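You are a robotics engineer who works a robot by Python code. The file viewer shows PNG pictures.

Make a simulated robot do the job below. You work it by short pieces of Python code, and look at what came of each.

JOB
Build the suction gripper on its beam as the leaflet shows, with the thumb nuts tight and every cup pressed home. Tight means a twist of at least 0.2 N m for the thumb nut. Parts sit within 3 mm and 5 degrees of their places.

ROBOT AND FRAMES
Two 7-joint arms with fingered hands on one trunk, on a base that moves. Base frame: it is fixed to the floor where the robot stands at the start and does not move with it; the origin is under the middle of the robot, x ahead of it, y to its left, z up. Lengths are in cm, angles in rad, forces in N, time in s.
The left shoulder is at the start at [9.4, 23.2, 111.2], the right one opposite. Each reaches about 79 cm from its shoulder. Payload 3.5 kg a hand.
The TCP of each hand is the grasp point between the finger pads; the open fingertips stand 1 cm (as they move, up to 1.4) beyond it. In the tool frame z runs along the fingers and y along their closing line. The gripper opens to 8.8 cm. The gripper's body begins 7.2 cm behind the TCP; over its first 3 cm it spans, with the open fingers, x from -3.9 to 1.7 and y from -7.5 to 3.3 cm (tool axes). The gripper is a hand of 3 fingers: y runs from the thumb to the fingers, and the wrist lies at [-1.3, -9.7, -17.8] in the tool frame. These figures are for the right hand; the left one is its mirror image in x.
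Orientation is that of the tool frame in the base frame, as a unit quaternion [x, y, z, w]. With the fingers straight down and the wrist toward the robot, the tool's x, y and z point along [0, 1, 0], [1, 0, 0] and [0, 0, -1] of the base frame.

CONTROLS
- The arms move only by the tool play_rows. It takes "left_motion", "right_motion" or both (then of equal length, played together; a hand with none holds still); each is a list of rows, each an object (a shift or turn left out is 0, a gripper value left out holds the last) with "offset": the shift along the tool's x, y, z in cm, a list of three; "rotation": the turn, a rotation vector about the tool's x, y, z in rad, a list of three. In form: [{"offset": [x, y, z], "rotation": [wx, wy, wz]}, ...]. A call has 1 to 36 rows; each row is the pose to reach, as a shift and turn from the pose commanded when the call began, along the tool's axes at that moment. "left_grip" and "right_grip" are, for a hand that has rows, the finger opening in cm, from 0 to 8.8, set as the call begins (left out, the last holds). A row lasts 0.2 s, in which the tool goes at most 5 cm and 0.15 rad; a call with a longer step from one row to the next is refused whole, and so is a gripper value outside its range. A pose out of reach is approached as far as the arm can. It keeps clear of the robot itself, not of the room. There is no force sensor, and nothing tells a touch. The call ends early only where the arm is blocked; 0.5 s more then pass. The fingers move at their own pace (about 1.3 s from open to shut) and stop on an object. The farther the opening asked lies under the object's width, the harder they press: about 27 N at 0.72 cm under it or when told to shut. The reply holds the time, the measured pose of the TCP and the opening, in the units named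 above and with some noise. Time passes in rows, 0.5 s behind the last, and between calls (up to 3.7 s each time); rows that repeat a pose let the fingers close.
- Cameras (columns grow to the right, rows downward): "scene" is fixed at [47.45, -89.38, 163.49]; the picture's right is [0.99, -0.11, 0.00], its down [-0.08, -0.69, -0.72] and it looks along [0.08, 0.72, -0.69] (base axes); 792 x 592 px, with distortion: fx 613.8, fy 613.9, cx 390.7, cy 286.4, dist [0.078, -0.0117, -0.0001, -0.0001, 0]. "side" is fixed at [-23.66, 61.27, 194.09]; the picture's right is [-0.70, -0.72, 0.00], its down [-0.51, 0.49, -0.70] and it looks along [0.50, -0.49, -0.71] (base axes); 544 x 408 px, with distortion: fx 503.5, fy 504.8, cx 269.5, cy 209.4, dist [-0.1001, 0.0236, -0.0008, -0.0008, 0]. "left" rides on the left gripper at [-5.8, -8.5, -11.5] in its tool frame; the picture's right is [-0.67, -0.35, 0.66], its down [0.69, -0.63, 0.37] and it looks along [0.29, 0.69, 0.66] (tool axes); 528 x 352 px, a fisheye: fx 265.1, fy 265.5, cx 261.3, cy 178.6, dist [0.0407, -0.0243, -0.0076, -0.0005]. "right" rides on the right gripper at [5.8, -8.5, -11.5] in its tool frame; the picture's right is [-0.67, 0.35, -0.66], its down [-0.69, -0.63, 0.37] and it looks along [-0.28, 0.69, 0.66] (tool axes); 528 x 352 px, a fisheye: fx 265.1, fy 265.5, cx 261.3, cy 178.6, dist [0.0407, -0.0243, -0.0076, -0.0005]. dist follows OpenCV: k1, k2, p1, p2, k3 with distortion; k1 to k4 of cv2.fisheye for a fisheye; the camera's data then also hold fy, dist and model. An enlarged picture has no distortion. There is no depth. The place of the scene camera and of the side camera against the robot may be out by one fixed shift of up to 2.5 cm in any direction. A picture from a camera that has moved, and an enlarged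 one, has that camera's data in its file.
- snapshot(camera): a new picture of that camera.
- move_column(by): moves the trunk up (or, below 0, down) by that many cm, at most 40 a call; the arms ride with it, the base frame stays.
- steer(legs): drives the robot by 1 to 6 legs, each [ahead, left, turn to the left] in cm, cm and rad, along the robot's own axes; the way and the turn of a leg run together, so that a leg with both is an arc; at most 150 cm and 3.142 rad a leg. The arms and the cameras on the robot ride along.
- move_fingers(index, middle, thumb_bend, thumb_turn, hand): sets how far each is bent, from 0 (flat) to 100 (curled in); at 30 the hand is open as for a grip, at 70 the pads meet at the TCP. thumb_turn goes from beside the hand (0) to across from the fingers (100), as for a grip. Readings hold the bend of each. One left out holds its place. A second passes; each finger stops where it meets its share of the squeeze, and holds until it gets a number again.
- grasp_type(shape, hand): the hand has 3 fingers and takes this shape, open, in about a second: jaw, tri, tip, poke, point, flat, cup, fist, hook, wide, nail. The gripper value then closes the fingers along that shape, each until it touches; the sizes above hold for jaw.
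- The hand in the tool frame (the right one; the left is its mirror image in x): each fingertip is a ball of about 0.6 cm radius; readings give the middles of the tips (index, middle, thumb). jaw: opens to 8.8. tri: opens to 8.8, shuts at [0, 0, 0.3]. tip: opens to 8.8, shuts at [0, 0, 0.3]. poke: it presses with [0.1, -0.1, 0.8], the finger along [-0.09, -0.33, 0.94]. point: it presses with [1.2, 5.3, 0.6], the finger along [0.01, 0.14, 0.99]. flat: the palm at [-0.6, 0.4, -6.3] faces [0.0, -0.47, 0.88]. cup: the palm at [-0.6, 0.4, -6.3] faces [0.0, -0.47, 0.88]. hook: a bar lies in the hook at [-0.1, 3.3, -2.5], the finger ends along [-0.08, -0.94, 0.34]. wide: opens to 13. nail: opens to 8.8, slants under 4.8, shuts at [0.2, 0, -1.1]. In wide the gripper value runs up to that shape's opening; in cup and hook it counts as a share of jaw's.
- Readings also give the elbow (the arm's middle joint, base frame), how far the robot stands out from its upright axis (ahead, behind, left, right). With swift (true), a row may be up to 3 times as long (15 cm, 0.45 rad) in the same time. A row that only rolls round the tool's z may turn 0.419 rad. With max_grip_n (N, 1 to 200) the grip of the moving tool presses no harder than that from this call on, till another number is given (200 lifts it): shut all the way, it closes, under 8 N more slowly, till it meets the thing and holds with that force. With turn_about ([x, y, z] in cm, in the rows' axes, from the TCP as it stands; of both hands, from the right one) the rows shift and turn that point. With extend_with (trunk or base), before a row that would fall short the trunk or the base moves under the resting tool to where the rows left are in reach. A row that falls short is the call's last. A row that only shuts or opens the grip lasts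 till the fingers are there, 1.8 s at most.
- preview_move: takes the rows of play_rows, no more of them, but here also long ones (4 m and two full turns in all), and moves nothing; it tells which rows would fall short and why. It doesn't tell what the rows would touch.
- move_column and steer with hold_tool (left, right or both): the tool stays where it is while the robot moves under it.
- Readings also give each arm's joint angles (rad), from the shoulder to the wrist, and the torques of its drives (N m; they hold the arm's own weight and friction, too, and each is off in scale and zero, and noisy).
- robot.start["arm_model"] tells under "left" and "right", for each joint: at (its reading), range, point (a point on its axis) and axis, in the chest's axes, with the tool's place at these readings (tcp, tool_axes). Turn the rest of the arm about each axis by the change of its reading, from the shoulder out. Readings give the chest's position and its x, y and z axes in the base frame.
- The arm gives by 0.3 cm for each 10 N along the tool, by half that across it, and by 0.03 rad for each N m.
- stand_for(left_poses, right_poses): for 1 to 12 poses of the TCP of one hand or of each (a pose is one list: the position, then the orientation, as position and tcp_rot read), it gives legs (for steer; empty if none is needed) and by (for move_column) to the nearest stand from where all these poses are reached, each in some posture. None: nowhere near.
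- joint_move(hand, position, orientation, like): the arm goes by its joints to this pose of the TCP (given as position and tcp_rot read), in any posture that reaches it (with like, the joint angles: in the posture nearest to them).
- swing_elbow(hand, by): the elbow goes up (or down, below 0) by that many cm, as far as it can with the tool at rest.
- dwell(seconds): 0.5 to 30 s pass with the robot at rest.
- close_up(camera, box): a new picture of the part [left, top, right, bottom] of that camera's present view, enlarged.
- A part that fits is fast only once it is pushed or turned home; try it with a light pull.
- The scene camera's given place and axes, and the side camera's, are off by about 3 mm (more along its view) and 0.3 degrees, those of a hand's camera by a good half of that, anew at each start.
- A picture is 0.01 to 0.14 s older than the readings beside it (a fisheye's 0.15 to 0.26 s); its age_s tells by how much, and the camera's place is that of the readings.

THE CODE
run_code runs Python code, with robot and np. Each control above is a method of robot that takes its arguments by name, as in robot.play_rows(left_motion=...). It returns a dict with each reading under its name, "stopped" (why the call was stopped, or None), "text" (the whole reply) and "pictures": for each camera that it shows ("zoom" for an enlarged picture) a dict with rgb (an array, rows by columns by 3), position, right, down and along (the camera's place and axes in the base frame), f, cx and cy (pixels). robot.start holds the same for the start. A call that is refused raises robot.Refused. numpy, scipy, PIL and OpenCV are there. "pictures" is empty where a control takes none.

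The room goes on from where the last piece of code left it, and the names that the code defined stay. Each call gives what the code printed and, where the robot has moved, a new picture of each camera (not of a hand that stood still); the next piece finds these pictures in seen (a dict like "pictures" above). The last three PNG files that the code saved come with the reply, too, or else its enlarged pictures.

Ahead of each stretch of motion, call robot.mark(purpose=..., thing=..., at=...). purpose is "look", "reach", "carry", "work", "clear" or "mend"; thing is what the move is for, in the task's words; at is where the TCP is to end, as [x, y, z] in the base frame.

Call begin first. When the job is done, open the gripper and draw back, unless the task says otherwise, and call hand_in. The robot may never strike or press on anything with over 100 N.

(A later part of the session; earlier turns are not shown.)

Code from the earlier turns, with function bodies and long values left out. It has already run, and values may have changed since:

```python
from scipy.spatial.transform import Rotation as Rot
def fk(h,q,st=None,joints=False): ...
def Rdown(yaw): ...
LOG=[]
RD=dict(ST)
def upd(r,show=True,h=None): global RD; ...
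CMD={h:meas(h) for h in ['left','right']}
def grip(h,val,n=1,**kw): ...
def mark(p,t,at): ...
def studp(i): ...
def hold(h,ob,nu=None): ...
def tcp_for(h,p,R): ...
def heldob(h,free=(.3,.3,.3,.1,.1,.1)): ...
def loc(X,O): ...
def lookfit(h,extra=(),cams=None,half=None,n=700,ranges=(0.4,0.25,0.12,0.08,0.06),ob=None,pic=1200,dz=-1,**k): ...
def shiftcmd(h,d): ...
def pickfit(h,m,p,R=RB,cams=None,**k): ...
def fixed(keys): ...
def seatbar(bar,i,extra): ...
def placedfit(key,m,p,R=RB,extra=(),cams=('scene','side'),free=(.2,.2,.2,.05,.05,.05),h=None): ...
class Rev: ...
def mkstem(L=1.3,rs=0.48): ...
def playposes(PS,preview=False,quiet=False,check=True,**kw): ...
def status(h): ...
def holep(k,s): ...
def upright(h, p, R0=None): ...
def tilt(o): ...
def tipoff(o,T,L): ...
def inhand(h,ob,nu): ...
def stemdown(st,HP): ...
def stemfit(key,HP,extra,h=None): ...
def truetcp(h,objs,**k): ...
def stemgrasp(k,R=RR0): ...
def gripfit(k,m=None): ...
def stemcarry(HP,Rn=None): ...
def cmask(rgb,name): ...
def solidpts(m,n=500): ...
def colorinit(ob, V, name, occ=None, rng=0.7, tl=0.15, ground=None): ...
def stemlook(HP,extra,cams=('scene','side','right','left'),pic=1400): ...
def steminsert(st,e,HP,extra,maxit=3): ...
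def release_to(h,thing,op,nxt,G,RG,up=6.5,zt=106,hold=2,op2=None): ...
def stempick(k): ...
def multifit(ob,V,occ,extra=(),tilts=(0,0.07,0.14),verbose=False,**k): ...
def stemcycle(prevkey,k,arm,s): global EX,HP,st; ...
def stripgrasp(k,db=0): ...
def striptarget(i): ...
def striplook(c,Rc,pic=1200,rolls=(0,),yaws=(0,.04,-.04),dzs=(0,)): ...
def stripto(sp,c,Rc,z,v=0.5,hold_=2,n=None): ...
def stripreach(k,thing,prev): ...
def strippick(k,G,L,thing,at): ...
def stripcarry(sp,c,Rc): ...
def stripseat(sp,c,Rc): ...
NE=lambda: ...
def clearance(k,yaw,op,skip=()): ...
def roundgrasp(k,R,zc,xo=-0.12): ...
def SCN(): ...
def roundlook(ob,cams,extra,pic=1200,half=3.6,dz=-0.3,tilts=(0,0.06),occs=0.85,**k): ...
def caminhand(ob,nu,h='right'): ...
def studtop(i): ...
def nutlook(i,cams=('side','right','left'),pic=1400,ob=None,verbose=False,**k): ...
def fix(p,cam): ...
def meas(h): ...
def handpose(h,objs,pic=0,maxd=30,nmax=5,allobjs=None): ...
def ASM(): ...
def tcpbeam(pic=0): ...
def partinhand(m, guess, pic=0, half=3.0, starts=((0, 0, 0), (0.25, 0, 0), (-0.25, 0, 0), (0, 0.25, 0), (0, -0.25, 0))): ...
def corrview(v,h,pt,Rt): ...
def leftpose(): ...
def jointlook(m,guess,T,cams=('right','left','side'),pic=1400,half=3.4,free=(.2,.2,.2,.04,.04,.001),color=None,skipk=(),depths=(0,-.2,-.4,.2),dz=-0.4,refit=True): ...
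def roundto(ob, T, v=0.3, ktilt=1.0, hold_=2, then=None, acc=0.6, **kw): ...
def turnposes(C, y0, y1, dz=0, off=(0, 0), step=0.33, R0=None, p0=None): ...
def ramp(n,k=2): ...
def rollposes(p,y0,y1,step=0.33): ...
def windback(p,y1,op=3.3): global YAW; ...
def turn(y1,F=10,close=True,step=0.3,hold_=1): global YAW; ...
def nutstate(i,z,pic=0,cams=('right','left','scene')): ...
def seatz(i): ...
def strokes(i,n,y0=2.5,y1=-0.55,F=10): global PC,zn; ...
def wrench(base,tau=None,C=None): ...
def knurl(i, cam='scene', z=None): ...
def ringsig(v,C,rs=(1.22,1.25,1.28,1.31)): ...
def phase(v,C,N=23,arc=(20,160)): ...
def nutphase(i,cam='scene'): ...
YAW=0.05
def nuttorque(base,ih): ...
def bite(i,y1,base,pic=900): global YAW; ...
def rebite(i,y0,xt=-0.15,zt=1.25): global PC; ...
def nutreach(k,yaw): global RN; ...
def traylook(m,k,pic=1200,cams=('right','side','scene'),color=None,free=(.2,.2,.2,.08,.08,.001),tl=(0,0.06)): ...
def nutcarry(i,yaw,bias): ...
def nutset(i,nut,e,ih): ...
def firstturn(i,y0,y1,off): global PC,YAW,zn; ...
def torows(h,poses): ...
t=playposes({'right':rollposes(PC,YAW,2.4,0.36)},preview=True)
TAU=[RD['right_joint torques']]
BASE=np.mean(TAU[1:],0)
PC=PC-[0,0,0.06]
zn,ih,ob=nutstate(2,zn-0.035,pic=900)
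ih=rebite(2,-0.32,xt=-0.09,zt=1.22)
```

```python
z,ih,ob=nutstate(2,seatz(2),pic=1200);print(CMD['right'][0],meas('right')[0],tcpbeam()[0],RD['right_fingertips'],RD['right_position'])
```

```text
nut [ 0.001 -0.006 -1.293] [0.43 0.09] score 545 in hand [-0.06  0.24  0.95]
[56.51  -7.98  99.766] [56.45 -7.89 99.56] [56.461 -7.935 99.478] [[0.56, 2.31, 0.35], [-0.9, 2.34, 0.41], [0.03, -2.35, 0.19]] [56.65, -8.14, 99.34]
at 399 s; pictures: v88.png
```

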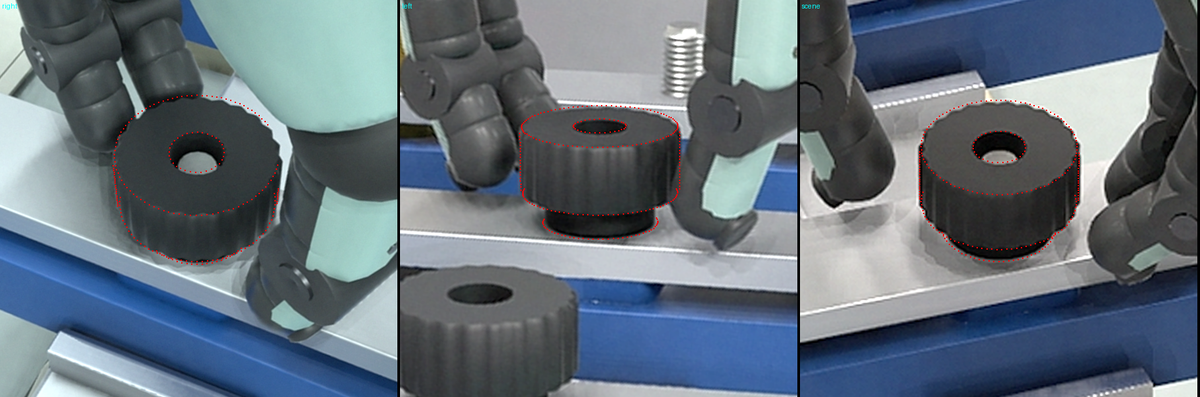

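```python
p0,R0=CMD['right'];PC=p0+R0@np.array([0.02,0.15,-0.22])
playposes({'right':[(p0+(PC-p0)*0.6,R0),(PC,R0),(PC,R0)]},quiet=True)
z,ih,ob=nutstate(2,seatz(2),pic=900);print(CMD['right'][0],tcpbeam()[0])
```

```text
nut [ 0.008 -0.003 -1.289] [ 0.05 -0.04] score 523 in hand [-0.24  0.06  1.28]
[56.659 -8.008 99.986] [56.688 -7.817 99.807]
at 400 s; pictures: scene, right, side, v89.png
```

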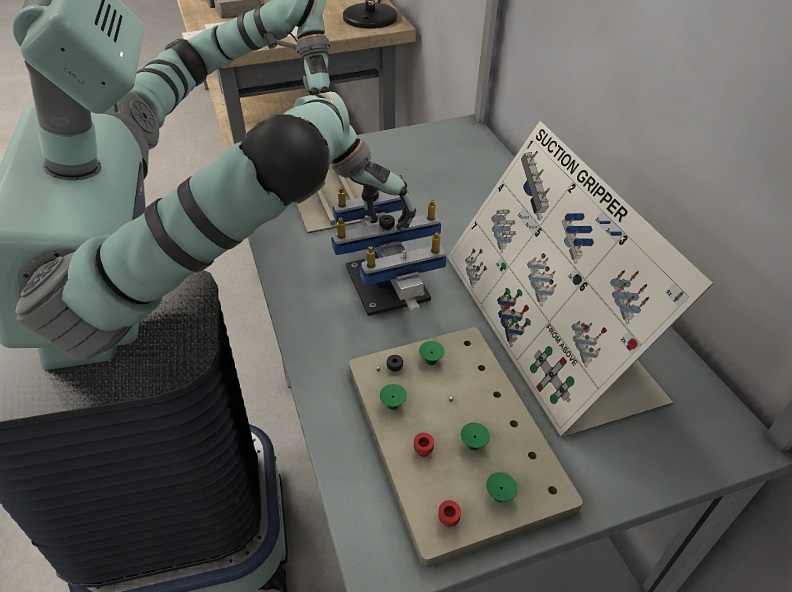

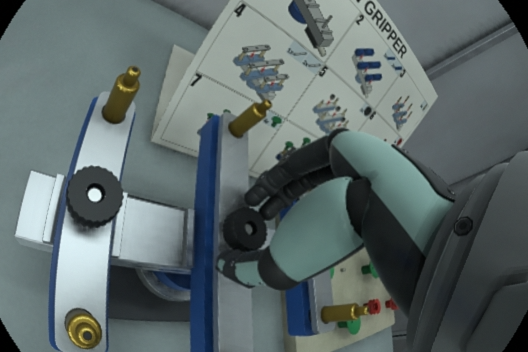

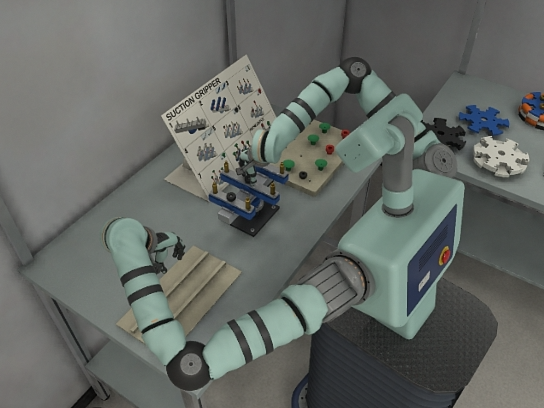

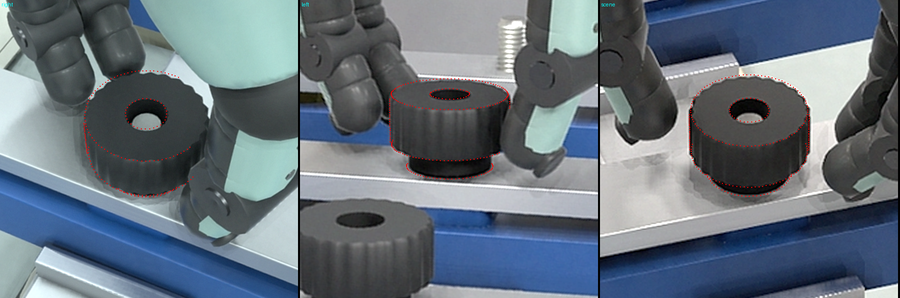

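```python
M=bite(2,-0.8,BASE)
```

```text
t 402.3 yaw -0.8 tau [12.9, 6.4, 2.3, -2.87, 0.18, -0.85, 0.06] tips [[0.65, 1.18, 0.27], [-0.95, 1.41, 0.41], [-0.53, -1.64, 0.24]] open 1.34
   nut [-0.02  -0.    -1.317] [ 0.86 -0.39] score 365 in hand [-0.48 -0.13  1.45]
twist -0.12 [ -7.59 -10.83   1.11   0.02   0.04  -0.09] phase (7.55, 0.058) -> (15.32, 0.029) [65.0, 63.0, 60.0, 100.0]
released [-3.98 -6.53 -1.09  0.01  0.02  0.04] (0.22, 0.078)
at 404 s; pictures: scene, right, side, v90.png
```

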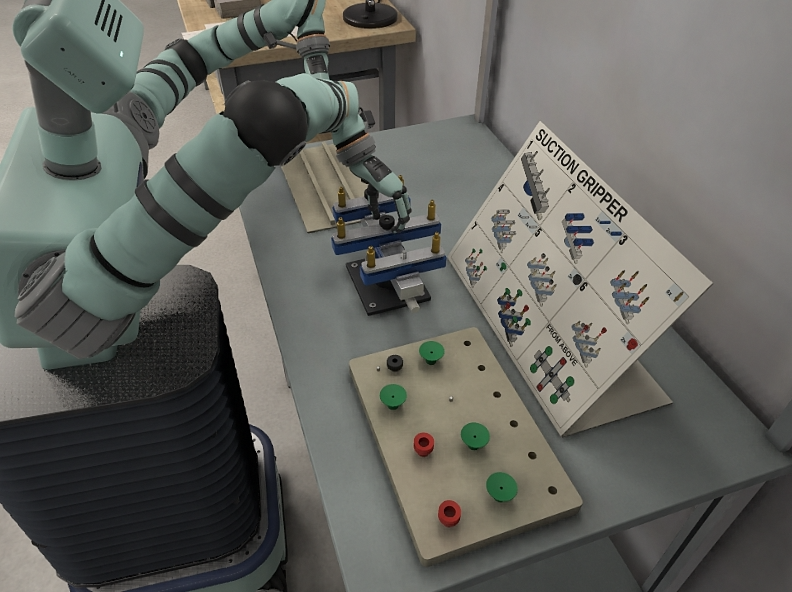

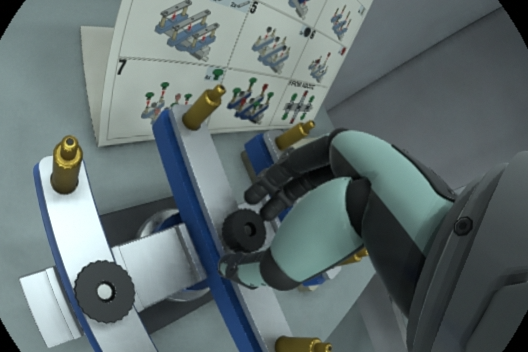

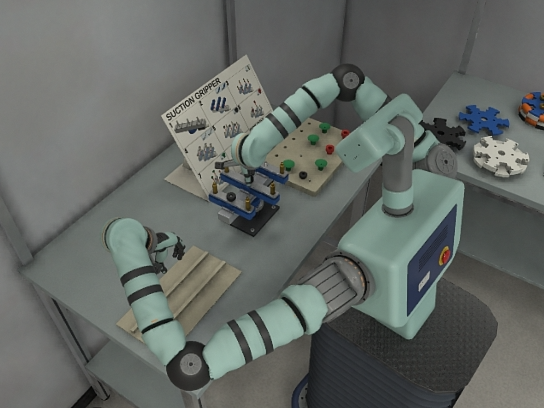

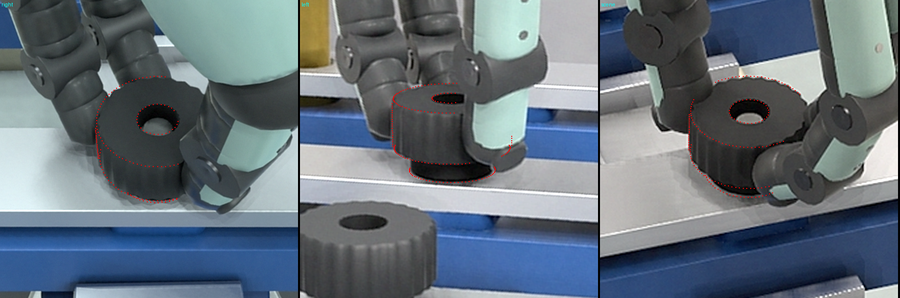

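```python
def rebite2(i,y0,P):
    global PC,YAW
    PC=np.array(P,float);p0=CMD['right'][0];y_=YAW;n=int(np.ceil(abs(y0-y_)/0.13))+1
    playposes({'right':[(p0+(PC-p0)*t,Rdown(y_+(y0-y_)*t)) for t in ramp(n,2)]+[(PC,Rdown(y0))]},quiet=True);YAW=y0
    r=nutstate(i,seatz(i),pic=600)[1];print('true-cmd',tcpbeam()[0]-PC);return r
print(RD['right_joint torques'])
ih=rebite2(2,-0.28,[56.70,-8.05,100.0])
```

```text
[12.56, 5.57, 2.96, -3.55, -0.41, -0.32, 0.11]
   nut [ 0.003  0.012 -1.285] [ 0.17 -0.34] score 533 in hand [-0.14 -0.17  1.39]
true-cmd [ 0.163  0.079 -0.067]
at 405 s; pictures: scene, right, side, v91.png
```

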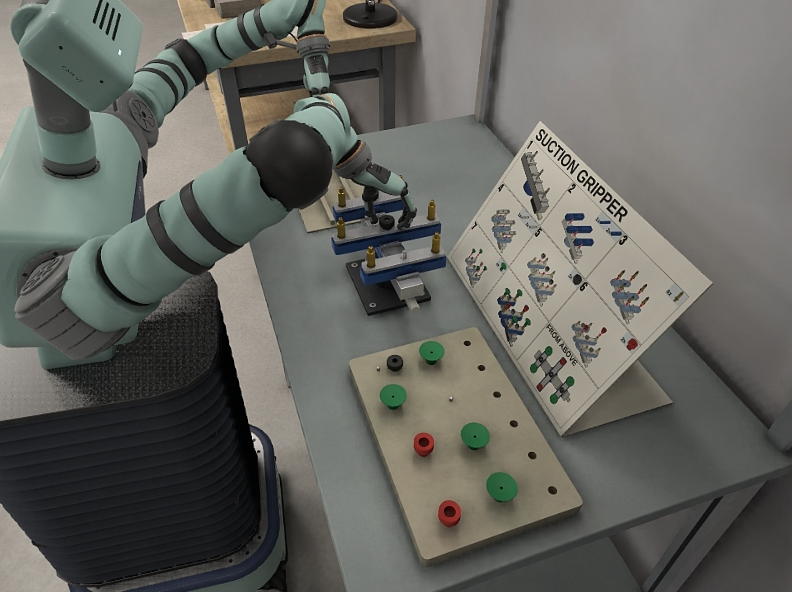

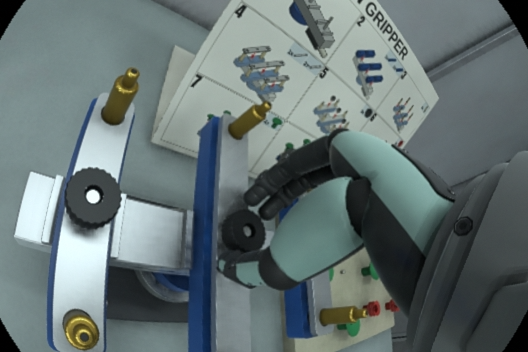

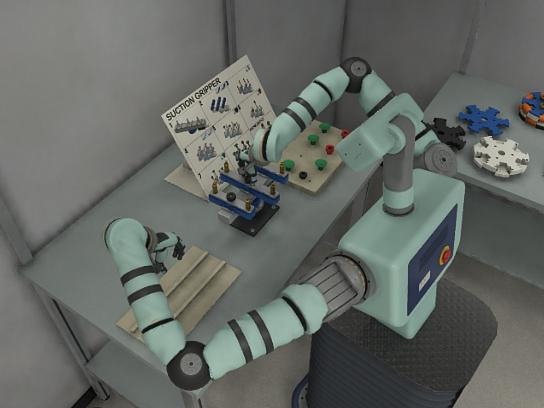

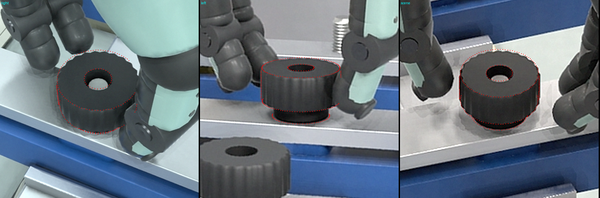

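```python
def bite2(i,y1,base,shift=(0,0,0),pic=900):
    global YAW
    mark('work','thumb nut',CMD['right'][0]);ph0=nutphase(i)
    grip('right',0,max_grip_n=200,quiet=True)
    p0=CMD['right'][0];y_=YAW;n=int(np.ceil(abs(y1-y_)/0.14));sh=np.array(shift,float)
    playposes({'right':[(p0+sh*min(1,1.5*t),Rdown(y_+(y1-y_)*t)) for t in np.linspace(0,1,n+1)[1:]]},quiet=True);YAW=y1
    tau=RD['right_joint torques'];print('tau',tau,'tips',RD['right_fingertips'])
    z,ih,ob=nutstate(i,seatz(i),pic=pic);M,w=nuttorque(base,ih)
    print('twist',M,w,'phase',ph0,'->',nutphase(i),RD['right_bend'])
    grip('right',3.3,quiet=True);rel=RD['right_joint torques'];w2=wrench(rel,tau)[0];r=-(meas('right')[1]@np.array([ih[0],ih[1],0]))/100
    print('released',rel,wrench(base)[0],nutphase(i),'vs released',w2,round(float(w2[5]+r[0]*w2[1]-r[1]*w2[0]),2));return M
M=bite2(2,-0.8,BASE,shift=(-0.2,-0.1,-0.12))
```

```text
tau [12.13, 5.9, 2.32, -0.68, 1.35, -0.82, -0.12] tips [[0.63, 1.17, 0.31], [-0.91, 1.39, 0.37], [-0.68, -1.61, 0.12]]
   nut [-0.012 -0.015 -1.315] [ 0.71 -0.08] score 382 in hand [-0.59 -0.08  1.4 ]
twist -0.14 [-13.48 -13.84   0.42   0.04   0.04  -0.12] phase (0.3, 0.072) -> (13.85, 0.071) [65.0, 63.0, 60.0, 100.0]
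released [12.42, 6.18, 2.82, -3.68, -0.4, -0.35, 0.08] [-3.77 -7.07 -0.92  0.04  0.06  0.06] (14.55, 0.076) vs released [-9.73 -6.75  1.3   0.   -0.01 -0.18] -0.18
at 409 s; pictures: scene, right, side, v92.png
```

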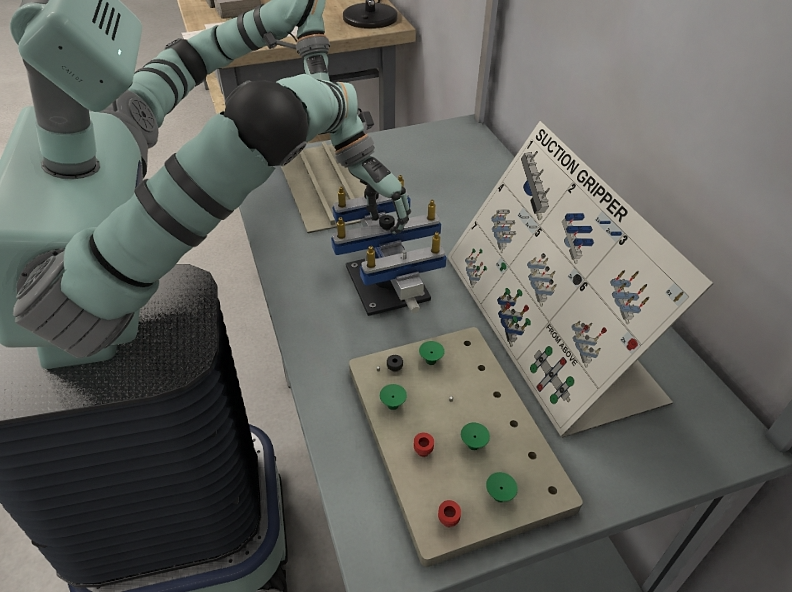

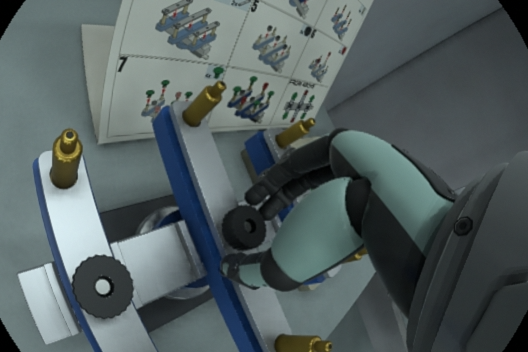

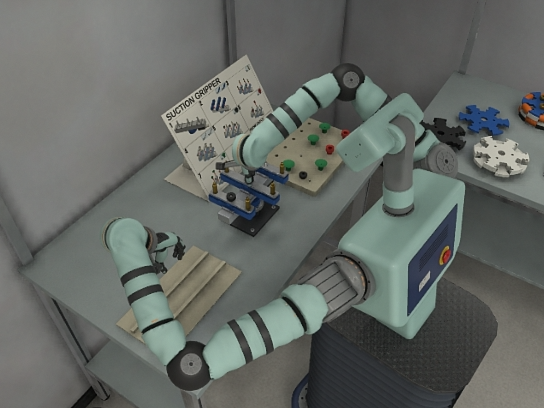

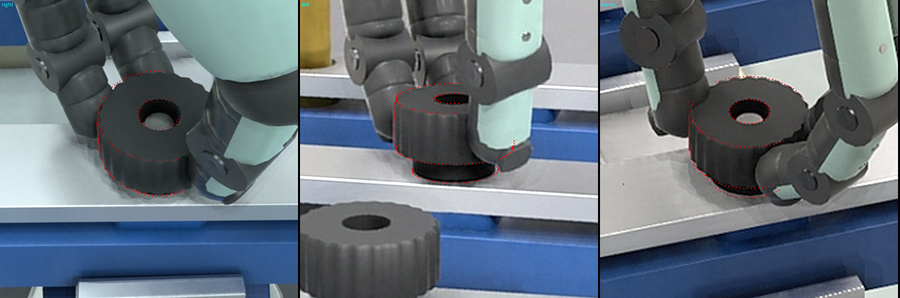

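```python
for k,r in enumerate(LOG):
    if r['clock']>300 and 'right_joint torques' in r:
        R=Rot.from_quat(r['right_tcp_rot']).as_matrix();yaw=np.arctan2(R[1,1],R[0,1])
        if r['right_opening']<2.6:print(k,r['clock'],round(yaw,2),r['right_position'],r['right_joint torques'],r['right_fingertips'],r['right_opening'])
```

```text
137 300.1 -0.45 [54.92, 0.28, 101.21] [13.18, 5.88, 3.94, -3.4, -0.36, -0.38, 0.12] [[0.52, 2.3, 0.4], [-0.97, 2.45, 0.35], [0.43, 1.93, -1.21]] 0.09
139 303.4 0.05 [54.84, 0.2, 99.59] [12.73, 4.02, 5.05, -1.92, -0.25, 0.07, 0.1] [[0.61, 1.55, 0.54], [-0.8, 1.49, 0.54], [0.13, -1.63, 0.28]] 1.61
140 305.1 -0.55 [54.72, 0.04, 99.62] [12.8, 6.85, 4.0, -3.6, -0.85, -0.16, 0.27] [[0.73, 1.56, 0.49], [-0.95, 1.36, 0.5], [-0.2, -1.45, 0.22]] 1.73
143 309.3 -0.03 [55.01, 0.31, 99.45] [14.02, 5.63, 5.03, -2.36, -0.52, -0.32, 0.11] [[0.46, 1.26, 0.38], [-0.89, 1.36, 0.33], [0.13, -1.65, 0.18]] 1.55
144 310.9 -0.54 [55.08, 0.3, 99.47] [12.76, 7.06, 3.21, -2.19, 0.37, -0.74, 0.06] [[0.78, 1.14, 0.32], [-0.75, 1.49, 0.44], [-0.73, -1.52, 0.13]] 1.36
148 319.5 0.75 [61.46, -35.4, 88.55] [9.92, 6.35, 5.72, -0.65, -0.07, 0.22, 0.1] [[0.5, 1.51, 0.25], [-0.99, 1.27, 0.26], [0.1, -1.87, 0.34]] 1.82
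149 325.0 2.25 [56.96, -8.09, 101.52] [15.71, 4.05, 5.36, -0.31, 0.16, 0.21, 0.11] [[0.54, 1.64, 0.43], [-0.93, 1.45, 0.31], [0.1, -1.61, 0.27]] 1.76
150 326.1 2.25 [56.72, -8.39, 101.01] [15.71, 3.69, 5.07, -0.14, 0.2, 0.21, 0.1] [[0.54, 1.64, 0.43], [-0.93, 1.45, 0.31], [0.1, -1.61, 0.27]] 1.76
151 327.4 2.25 [56.72, -8.45, 100.35] [15.62, 4.08, 5.14, -0.27, 0.18, 0.17, 0.07] [[0.54, 1.64, 0.43], [-0.93, 1.45, 0.31], [0.1, -1.61, 0.27]] 1.76
152 328.9 2.25 [56.77, -8.4, 100.14] [14.58, 5.57, 4.65, -0.06, -0.22, -0.24, 0.07] [[0.59, 1.45, 0.31], [-0.93, 1.45, 0.31], [-0.08, -1.62, 0.12]] 1.78
153 334.1 -0.8 [56.73, -8.28, 100.04] [13.3, 6.17, 2.61, -4.71, -1.1, -0.49, 0.29] [[0.47, 1.7, 0.39], [-0.93, 1.45, 0.31], [0.06, -1.66, 0.3]] 1.87
155 341.8 -0.8 [56.7, -8.3, 99.89] [13.67, 5.61, 3.49, -5.05, -1.25, -0.09, 0.35] [[0.51, 1.63, 0.44], [-1.01, 1.28, 0.3], [-0.1, -1.56, 0.29]] 1.57
157 349.7 -0.8 [56.83, -8.25, 99.95] [14.36, 4.11, 5.22, -4.46, -0.76, 0.6, 0.31] [[0.6, 1.45, 0.38], [-0.98, 1.2, 0.32], [-0.14, -1.77, 0.18]] 1.81
159 357.5 -0.8 [56.87, -8.07, 99.99] [14.39, 4.32, 4.92, -4.56, -0.76, 0.57, 0.31] [[0.56, 1.47, 0.28], [-0.95, 1.28, 0.43], [0.01, -1.69, 0.15]] 1.79
161 365.4 -0.8 [56.76, -8.18, 99.85] [14.34, 4.48, 4.98, -5.14, -0.8, 0.48, 0.24] [[0.54, 1.48, 0.39], [-1.07, 1.31, 0.36], [-0.14, -1.63, 0.22]] 1.8
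163 373.2 -0.8 [56.87, -8.26, 99.82] [13.11, 5.18, 3.64, -5.6, -1.29, 0.33, 0.37] [[0.47, 1.57, 0.32], [-1.01, 1.31, 0.35], [-0.12, -1.66, 0.17]] 1.74
165 380.9 -0.8 [56.76, -8.26, 99.83] [14.19, 5.48, 4.45, -5.46, -1.41, 0.3, 0.35] [[0.49, 1.49, 0.24], [-0.92, 1.19, 0.3], [-0.16, -1.69, 0.16]] 1.72
167 389.1 -0.8 [56.68, -8.22, 99.73] [14.67, 6.68, 3.82, -7.33, -2.3, 0.2, 0.57] [[0.47, 1.63, 0.32], [-1.03, 1.32, 0.29], [-0.08, -1.61, 0.28]] 1.83
169 396.6 -0.8 [56.97, -8.3, 99.75] [14.93, 4.85, 5.18, -5.87, -1.1, 0.75, 0.5] [[0.51, 1.32, 0.24], [-0.99, 1.06, 0.36], [-0.36, -1.8, 0.18]] 1.41
173 400.9 -0.32 [56.94, -8.01, 99.59] [12.84, 4.65, 3.89, -2.88, -0.62, -0.45, 0.12] [[0.5, 1.47, 0.29], [-1.0, 1.3, 0.33], [0.1, -1.68, 0.21]] 1.79
174 402.3 -0.8 [57.08, -8.04, 99.73] [12.9, 6.4, 2.3, -2.87, 0.18, -0.85, 0.06] [[0.65, 1.18, 0.27], [-0.95, 1.41, 0.41], [-0.53, -1.64, 0.24]] 1.34
177 406.4 -0.28 [57.08, -8.11, 99.69] [12.65, 5.14, 3.42, -2.47, -0.24, -0.48, 0.07] [[0.28, 1.27, 0.34], [-1.0, 1.26, 0.26], [0.05, -1.71, 0.18]] 1.54
178 407.7 -0.79 [57.13, -8.09, 99.68] [12.13, 5.9, 2.32, -0.68, 1.35, -0.82, -0.12] [[0.63, 1.17, 0.31], [-0.91, 1.39, 0.37], [-0.68, -1.61, 0.12]] 1.4
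at 409 s; pictures: none, as the robot has not moved
```

```python
def wr(r,base,zc=0.4):
    q=np.array(r['right_joint angles']);p,R=fk('right',q,r);J=np.zeros((6,7));c=np.array([-0.3,0,zc])
    for j in range(7):
        dq=np.zeros(7);dq[j]=1e-4;p2,R2=fk('right',q+dq,r);J[:3,j]=R.T@((p2+R2@c)-(p+R@c))/1e-4/100;J[3:,j]=R.T@Rot.from_matrix(R2@R.T).as_rotvec()/1e-4
    d=np.array(r['right_joint torques'])-np.array(base);s=np.array([.35,.35,.3,.3,.07,.07,.035]);pr=np.array([15,15,15,.08,.04,1.])
    A=J.T/s[:,None];Cv=np.linalg.inv(A.T@A+np.diag(1/pr**2));w=Cv@A.T@(d/s)
    return w,J
for k in range(120,len(LOG)):
    r=LOG[k];R=Rot.from_quat(r['right_tcp_rot']).as_matrix();yaw=np.arctan2(R[1,1],R[0,1])
    if k<147 or k>168:print(k,r['clock'],round(yaw,2),r['right_joint torques'],np.array(r['right_fingertips'])[:,:2].tolist(),r['right_opening'])
print(wr(LOG[178],LOG[179]['right_joint torques'])[1].round(3))
for k in [144,169,174,178]:
    print(k,wr(LOG[k],LOG[k+1]['right_joint torques'])[0].round(2))
for k in range(153,170,2):print(k,wr(LOG[k],LOG[179]['right_joint torques'])[0].round(2),np.array(LOG[k]['right_fingertips'])[:,0])
```

```text
120 262.4 -0.55 [12.95, 6.66, 3.33, -2.8, -0.19, -0.55, 0.04] [[0.57, 1.53], [-1.01, 1.32], [0.07, -1.69]] 1.76
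121 266.4 2.5 [15.24, 3.9, 4.13, 1.19, 0.17, 0.21, 0.15] [[0.45, 2.32], [-0.99, 2.2], [0.07, -2.31]] 3.35
122 270.9 -0.55 [13.08, 6.97, 3.88, -3.29, -0.32, -0.64, 0.05] [[0.57, 1.61], [-0.9, 1.45], [0.06, -1.59]] 1.85
123 273.9 1.2 [13.66, 3.36, 5.95, -0.76, -0.18, 0.33, 0.11] [[0.52, 2.2], [-1.07, 2.2], [0.01, -2.32]] 3.14
124 277.6 -0.55 [13.19, 7.76, 2.77, -3.57, -0.42, -1.02, 0.11] [[0.69, 1.4], [-0.87, 1.41], [-0.13, -1.63]] 1.76
125 280.2 0.25 [12.98, 4.88, 5.64, -2.17, -0.44, -0.07, 0.08] [[0.49, 2.19], [-0.8, 2.19], [0.0, -2.36]] 3.19
126 283.0 -0.54 [12.13, 6.77, 2.25, -2.56, -0.03, -0.69, 0.16] [[0.85, 1.51], [-0.93, 1.49], [-0.35, -1.55]] 1.56
127 285.9 0.35 [13.01, 4.37, 5.05, -2.04, -0.42, -0.05, 0.07] [[0.51, 2.23], [-0.87, 2.16], [-0.13, -2.4]] 3.35
128 289.5 -0.54 [13.37, 6.15, 4.7, -5.02, -1.23, 0.27, 0.43] [[-0.07, 1.55], [-0.9, 0.95], [-0.39, -1.39]] 1.62
129 290.0 -0.54 [13.44, 5.9, 4.74, -5.2, -1.44, 0.59, 0.51] [[0.1, 1.52], [-1.02, 0.9], [-0.29, -1.3]] 1.52
130 291.3 -0.55 [12.86, 6.83, 3.68, -3.08, -0.41, -0.34, 0.09] [[0.4, 2.24], [-0.88, 2.37], [0.0, -2.4]] 3.52
131 293.0 -0.08 [13.51, 4.89, 4.72, -2.62, -0.43, -0.34, 0.06] [[0.51, 2.13], [-0.88, 2.37], [0.05, -2.31]] 3.44
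132 294.5 -0.08 [12.83, 6.06, 4.47, -2.57, -0.32, -0.38, 0.02] [[0.56, 1.47], [-0.86, 1.45], [0.04, -1.52]] 1.87
133 296.1 -0.55 [13.18, 5.63, 4.0, -1.97, 0.9, -0.23, 0.15] [[0.19, 1.48], [-0.85, 1.55], [-0.62, -1.48]] 1.66
134 296.6 -0.55 [12.9, 6.05, 4.53, -1.65, 0.85, -0.04, 0.13] [[0.19, 1.48], [-0.85, 1.55], [-0.47, -1.42]] 1.67
135 297.1 -0.55 [14.34, 2.14, 7.31, 0.87, 2.53, 0.8, -0.29] [[0.08, 0.89], [-0.91, 0.89], [0.9, 1.19]] 1.44
136 299.1 -0.55 [12.12, 7.28, 3.66, -3.15, -0.47, -0.3, 0.05] [[0.53, 2.38], [-0.97, 2.45], [0.43, 1.93]] 0.09
137 300.1 -0.45 [13.18, 5.88, 3.94, -3.4, -0.36, -0.38, 0.12] [[0.52, 2.3], [-0.97, 2.45], [0.43, 1.93]] 0.09
138 302.3 0.06 [12.81, 4.61, 4.92, -2.3, -0.45, -0.19, 0.12] [[0.5, 2.23], [-0.98, 2.28], [0.04, -2.32]] 3.18
139 303.4 0.05 [12.73, 4.02, 5.05, -1.92, -0.25, 0.07, 0.1] [[0.61, 1.55], [-0.8, 1.49], [0.13, -1.63]] 1.61
140 305.1 -0.55 [12.8, 6.85, 4.0, -3.6, -0.85, -0.16, 0.27] [[0.73, 1.56], [-0.95, 1.36], [-0.2, -1.45]] 1.73
141 306.6 -0.55 [12.43, 6.58, 3.6, -3.26, -0.43, -0.32, 0.1] [[0.49, 2.3], [-0.88, 2.27], [-0.06, -2.31]] 3.22
142 308.0 -0.03 [12.65, 4.6, 4.98, -2.5, -0.42, -0.16, 0.11] [[0.49, 2.3], [-0.89, 2.17], [-0.06, -2.31]] 3.18
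143 309.3 -0.03 [14.02, 5.63, 5.03, -2.36, -0.52, -0.32, 0.11] [[0.46, 1.26], [-0.89, 1.36], [0.13, -1.65]] 1.55
144 310.9 -0.54 [12.76, 7.06, 3.21, -2.19, 0.37, -0.74, 0.06] [[0.78, 1.14], [-0.75, 1.49], [-0.73, -1.52]] 1.36
145 312.2 -0.55 [12.83, 6.66, 3.84, -2.99, -0.44, -0.31, 0.08] [[0.48, 2.33], [-0.94, 2.3], [-0.13, -2.37]] 3.36
146 317.5 0.75 [9.22, 5.97, 5.72, -0.47, -0.18, 0.3, 0.12] [[0.58, 2.37], [-0.9, 2.38], [-0.13, -2.37]] 3.5
169 396.6 -0.8 [14.93, 4.85, 5.18, -5.87, -1.1, 0.75, 0.5] [[0.51, 1.32], [-0.99, 1.06], [-0.36, -1.8]] 1.41
170 397.9 -0.8 [12.39, 6.1, 3.15, -3.7, -0.36, -0.35, 0.05] [[0.56, 2.31], [-0.93, 2.4], [-0.14, -2.46]] 3.38
171 399.2 -0.32 [12.32, 4.76, 4.36, -3.29, -0.4, -0.18, 0.05] [[0.56, 2.31], [-0.9, 2.34], [0.03, -2.35]] 3.38
172 399.8 -0.32 [12.97, 4.73, 3.99, -3.04, -0.43, -0.27, 0.1] [[0.56, 2.31], [-0.9, 2.34], [0.03, -2.35]] 3.38
173 400.9 -0.32 [12.84, 4.65, 3.89, -2.88, -0.62, -0.45, 0.12] [[0.5, 1.47], [-1.0, 1.3], [0.1, -1.68]] 1.79
174 402.3 -0.8 [12.9, 6.4, 2.3, -2.87, 0.18, -0.85, 0.06] [[0.65, 1.18], [-0.95, 1.41], [-0.53, -1.64]] 1.34
175 403.6 -0.8 [12.56, 5.57, 2.96, -3.55, -0.41, -0.32, 0.11] [[0.49, 2.29], [-1.04, 2.33], [-0.08, -2.44]] 3.32
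176 404.9 -0.28 [12.38, 4.95, 4.27, -2.87, -0.42, -0.18, 0.06] [[0.53, 2.24], [-1.03, 2.33], [-0.15, -2.36]] 3.34
177 406.4 -0.28 [12.65, 5.14, 3.42, -2.47, -0.24, -0.48, 0.07] [[0.28, 1.27], [-1.0, 1.26], [0.05, -1.71]] 1.54
178 407.7 -0.79 [12.13, 5.9, 2.32, -0.68, 1.35, -0.82, -0.12] [[0.63, 1.17], [-0.91, 1.39], [-0.68, -1.61]] 1.4
179 409.0 -0.8 [12.42, 6.18, 2.82, -3.68, -0.4, -0.35, 0.08] [[0.5, 2.27], [-0.93, 2.32], [-0.14, -2.38]] 3.43
[[ 0.115  0.01   0.098 -0.248 -0.134  0.063  0.032]
 [-0.075  0.309 -0.372 -0.118 -0.13  -0.149  0.008]
 [-0.423 -0.222 -0.135  0.188  0.076  0.076 -0.006]
 [-0.549  0.365  0.684 -0.109  0.739  0.834  0.   ]
 [ 0.784  0.536  0.401 -0.77  -0.486  0.487  0.602]
 [-0.289  0.761 -0.61  -0.629  0.467  0.259  0.799]]
144 [-6.4  -0.74 -1.28  0.   -0.    0.23]
169 [ 9.16 -4.18 -1.62 -0.04  0.    0.22]
174 [-5.52  0.54 -2.25  0.03 -0.    0.15]
178 [-11.45  -2.02  -1.45  -0.01   0.01   0.21]
153 [ 3.3   1.16 -0.87 -0.08  0.    0.1 ] [ 0.47 -0.93  0.06]
155 [ 5.94 -0.52 -0.75 -0.08  0.    0.08] [ 0.51 -1.01 -0.1 ]
157 [ 6.38 -5.15 -1.15 -0.1   0.01  0.05] [ 0.6  -0.98 -0.14]
159 [ 6.19 -4.68 -1.07 -0.08  0.    0.06] [ 0.56 -0.95  0.01]
161 [ 6.1  -4.39 -1.55 -0.05 -0.   -0.01] [ 0.54 -1.07 -0.14]
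163 [ 8.17 -0.99  0.98 -0.05 -0.    0.05] [ 0.47 -1.01 -0.12]
165 [ 8.31 -1.99 -1.19 -0.06  0.   -0.  ] [ 0.49 -0.92 -0.16]
167 [12.68  0.68 -1.91 -0.03 -0.    0.08] [ 0.47 -1.03 -0.08]
169 [ 8.98 -4.56 -1.91 -0.04 -0.    0.19] [ 0.51 -0.99 -0.36]
at 409 s; pictures: none, as the robot has not moved
```

```python
relb=np.mean([LOG[k]['right_joint torques'] for k in (130,136,141,145)],0)
for k in [120,122,124,126,128,129,133,134,140,144]:print(k,wr(LOG[k],relb)[0].round(2))
REL2=np.mean([LOG[k]['right_joint torques'] for k in (170,175,179)],0)
mark('work','thumb nut',CMD['right'][0])
ih=rebite2(2,-0.35,[56.60,-8.2,99.92])
print(RD['right_bend'])
upd(robot.move_fingers(thumb_turn=90,hand='right'));print(RD['right_bend'],RD['right_fingertips'])
z,ih,ob=nutstate(2,seatz(2),pic=900)
```

```text
120 [-2.47 -0.35 -0.79 -0.04 -0.    0.04]
122 [-2.14 -0.27 -1.96 -0.03 -0.    0.04]
124 [-3.57  1.6  -2.28 -0.03 -0.01  0.15]
126 [-3.8   0.88  0.85 -0.06 -0.    0.24]
128 [ 7.58 -0.18 -0.07 -0.02 -0.01  0.14]
129 [10.25 -0.22  0.9  -0.02 -0.01  0.14]
133 [-6.18 -4.41 -1.53 -0.02 -0.    0.37]
134 [-5.21 -4.69 -1.3   0.02  0.    0.31]
140 [ 3.02  0.38  0.   -0.03  0.    0.1 ]
144 [-6.38 -1.14 -1.65 -0.02  0.    0.23]
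   nut [ 0.008 -0.008 -1.299] [0.25 0.24] score 537 in hand [-0.06 -0.14  1.24]
true-cmd [ 0.225  0.131 -0.161]
[55.0, 55.0, 53.0, 100.0]
[55.0, 55.0, 54.0, 93.0] [[0.53, 2.21, 0.36], [-0.93, 2.32, 0.33], [1.1, -2.51, 0.15]]
   nut [-0.009  0.01  -1.3  ] [ 0.57 -0.03] score 445 in hand [-0.1  -0.15  1.25]
at 411 s; pictures: scene, right, side, v93.png, v94.png
```

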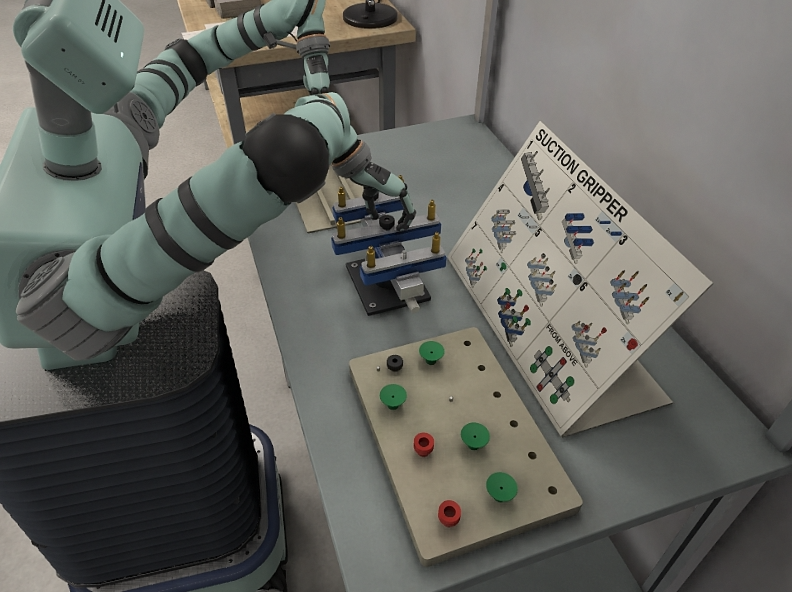

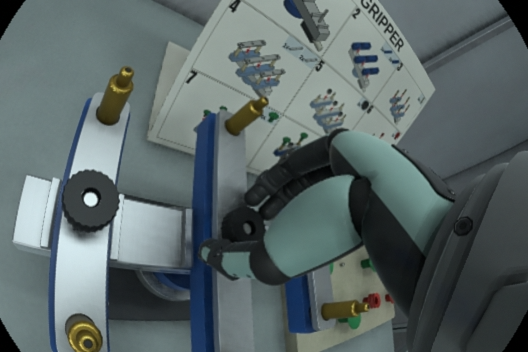

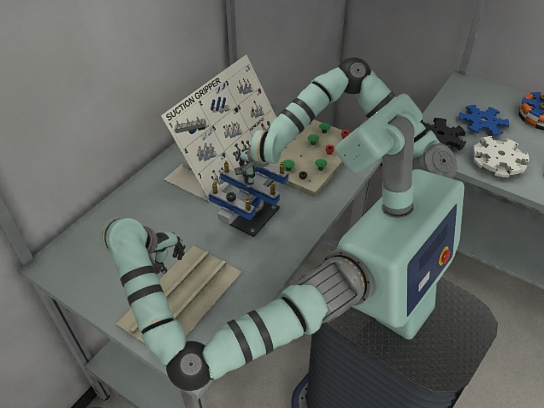

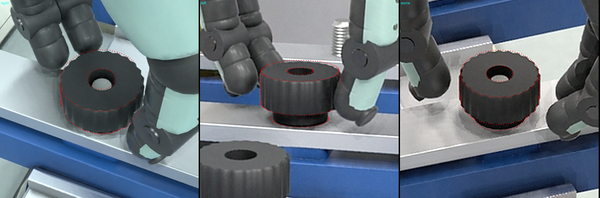

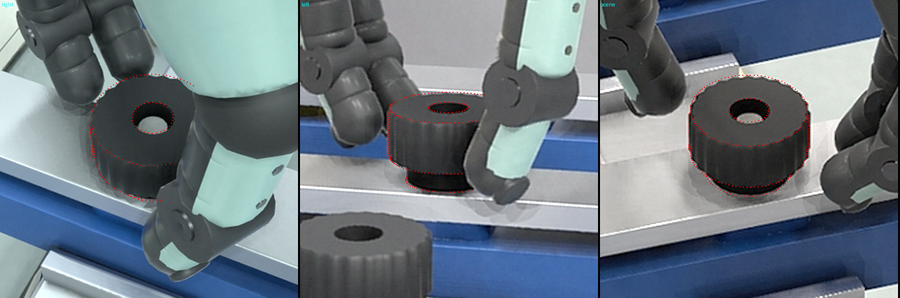

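```python
def bite3(i,y1,rel,tt=94,shift=(0,0,0),pic=900,b=70):
    global YAW
    mark('work','thumb nut',CMD['right'][0]);ph0=nutphase(i)
    upd(robot.move_fingers(index=b,middle=b,thumb_bend=b,thumb_turn=tt,hand='right'));print('closed',RD['right_bend'],RD['right_fingertips'],nutphase(i))
    tp=np.array(RD['right_fingertips'])
    if tp[2,1]>-0.9 or tp[2,0]>1.3:print('thumb off');nutstate(i,seatz(i),pic=pic);return
    p0=CMD['right'][0];y_=YAW;n=int(np.ceil(abs(y1-y_)/0.14));sh=np.array(shift,float)
    playposes({'right':[(p0+sh*min(1,1.5*t),Rdown(y_+(y1-y_)*t)) for t in np.linspace(0,1,n+1)[1:]]},quiet=True);YAW=y1
    r=LOG[-1];print('tau',r['right_joint torques'],'tips',r['right_fingertips'],r['right_bend'])
    z,ih,ob=nutstate(i,seatz(i),pic=pic)
    grip('right',3.3,quiet=True);print('released',RD['right_joint torques'],RD['right_bend'],'phase',ph0,'->',nutphase(i))
    print('wrench',wr(r,rel)[0].round(2),wr(r,RD['right_joint torques'])[0].round(2))
bite3(2,-0.8,REL2,shift=(-0.1,-0.05,-0.1))
```

```text
closed [57.0, 62.0, 70.0, 98.0] [[0.61, 1.56, 0.64], [-1.02, 1.22, 0.62], [0.68, -1.48, 0.52]] (13.82, 0.046)
tau [9.91, 4.55, 2.25, -0.43, 1.53, -0.31, -0.14] tips [[0.58, 1.31, 0.66], [-1.03, 1.25, 0.65], [0.52, -1.72, 0.47]] [59.0, 61.0, 70.0, 98.0]
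   nut [-0.01  -0.003 -1.312] [ 0.43 -0.42] score 333 in hand [-0.37 -0.13  1.43]
released [11.44, 4.64, 3.09, -3.01, 0.13, -0.28, 0.02] [55.0, 59.0, 67.0, 97.0] phase (14.54, 0.077) -> (11.33, 0.071)
wrench [-9.62 -2.14  3.64  0.   -0.    0.16] [-7.6  -1.03  2.01  0.06  0.01  0.13]
at 415 s; pictures: scene, right, side, v95.png
```

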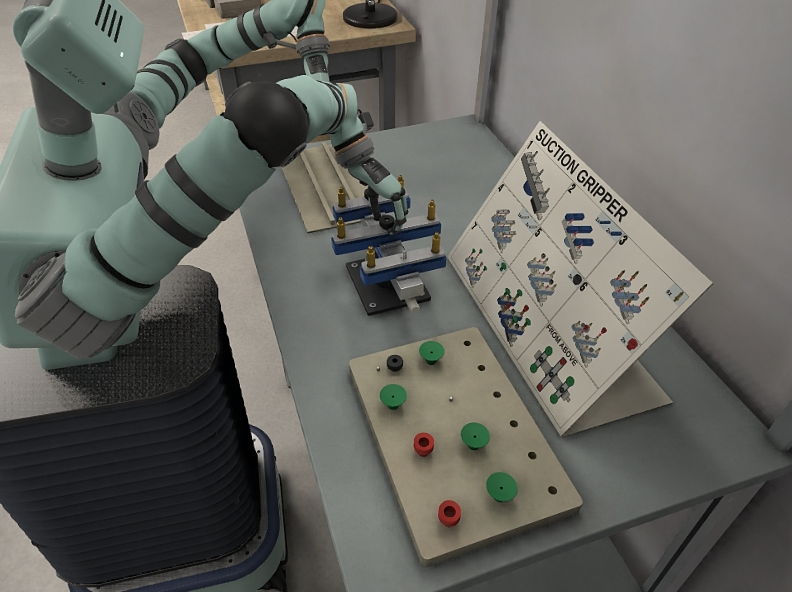

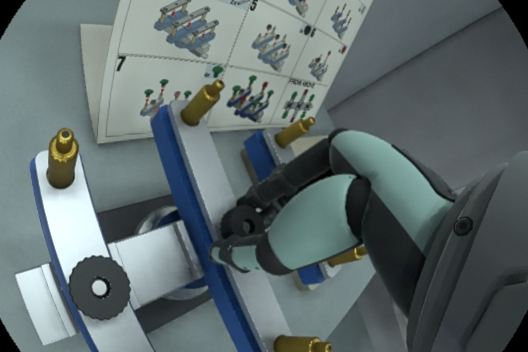

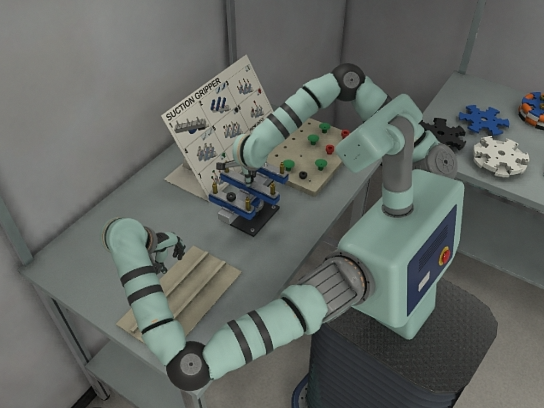

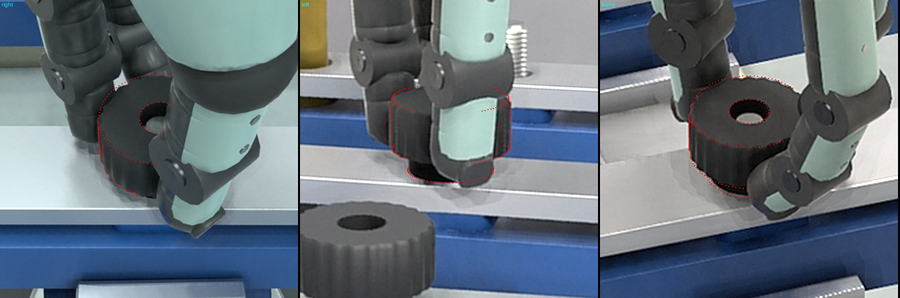

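```python
print(LOG[-1]['text']); z,ih,ob=nutstate(2,seatz(2),pic=1500)
```

```text
clock: 414.5
left_position: [46.59, 25.89, 100.97]
left_tcp_rot: [0.993, 0.116, 0.003, -0.001]
left_opening: 3.6
left_shape: jaw
left_bend: [54.0, 54.0, 54.0, 100.0]
left_fingertips: [[-0.5, 2.38, 0.42], [0.98, 2.24, 0.25], [-0.03, -2.43, 0.2]]
left_joint angles: [0.679, 1.433, -0.01, 1.737, 2.747, -2.005, -0.248]
left_joint torques: [7.66, 9.97, 5.27, -0.3, 0.43, 0.12, 0.0]
left_elbow: [19.4, 39.98, 107.1]
right_position: [56.91, -8.34, 99.57]
right_tcp_rot: [0.926, 0.377, 0.002, 0.002]
right_opening: 0.13
right_shape: jaw
right_bend: [55.0, 59.0, 67.0, 97.0]
right_fingertips: [[0.63, 1.49, 0.61], [-0.99, 1.52, 0.8], [0.59, -2.05, 0.58]]
right_joint angles: [2.456, 0.421, -1.948, 1.552, 2.393, -1.799, 2.871]
right_joint torques: [11.44, 4.64, 3.09, -3.01, 0.13, -0.28, 0.02]
right_elbow: [40.52, -27.69, 128.9]
right joints allow a turn about the tool's z of: [0.349, -3.316]
trunk travel left (down, up): [-17.5, 28.0]
robot x, y, heading: [6.45, -14.02, 0.103]
stands out: [54.3, 24.7, 59.2, 29.6]
chest position: [9.84, -13.51, 109.3]
chest axes: [[0.9726, 0.0997, -0.2102], [-0.1023, 0.9948, -0.0018], [0.2089, 0.0232, 0.9777]]
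   nut [-0.009 -0.013 -1.304] [0.25 0.12] score 365 in hand [-0.11 -0.23  1.21]
at 415 s; pictures: v96.png
```

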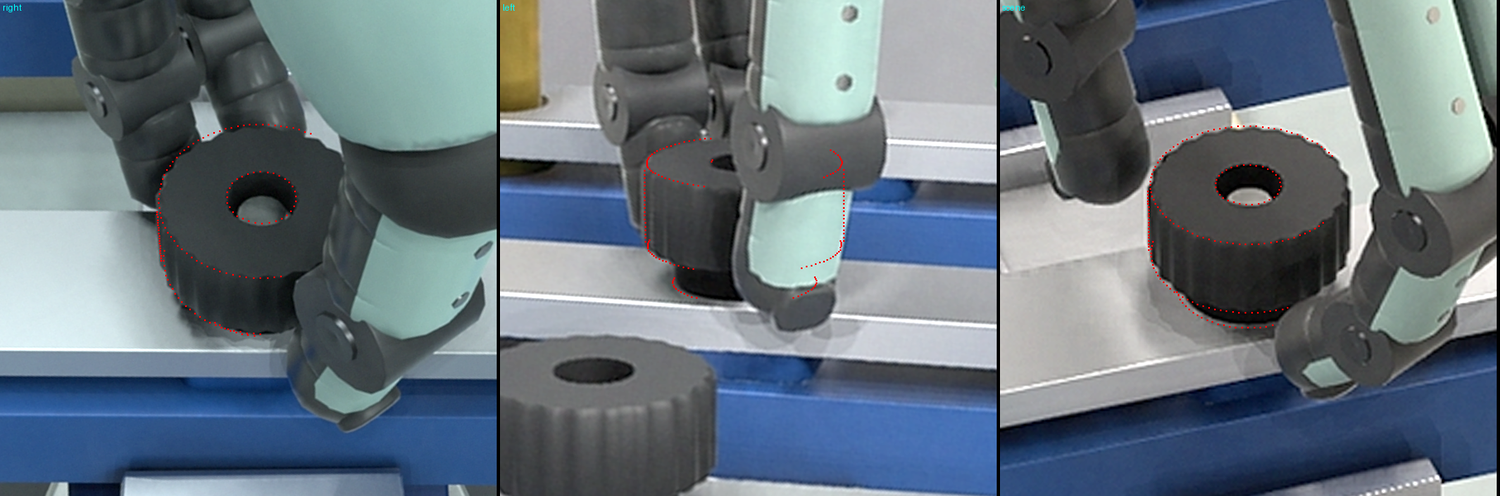

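```python
mark('work','thumb nut',CMD['right'][0])
ih=rebite2(2,-0.35,[56.45,-8.39,100.10]);print(RD['right_bend'],RD['right_fingertips'],RD['right_opening'],nutphase(2))
```

```text
nut [ 0.003 -0.005 -1.287] [0.16 0.07] score 585 in hand [0.3  0.02 1.62]
true-cmd [0.097 0.041 0.051]
[55.0, 55.0, 55.0, 100.0] [[0.48, 2.28, 0.28], [-0.91, 2.19, 0.4], [0.02, -2.3, 0.28]] 3.28 (11.58, 0.075)
at 416 s; pictures: scene, right, side, v97.png
```

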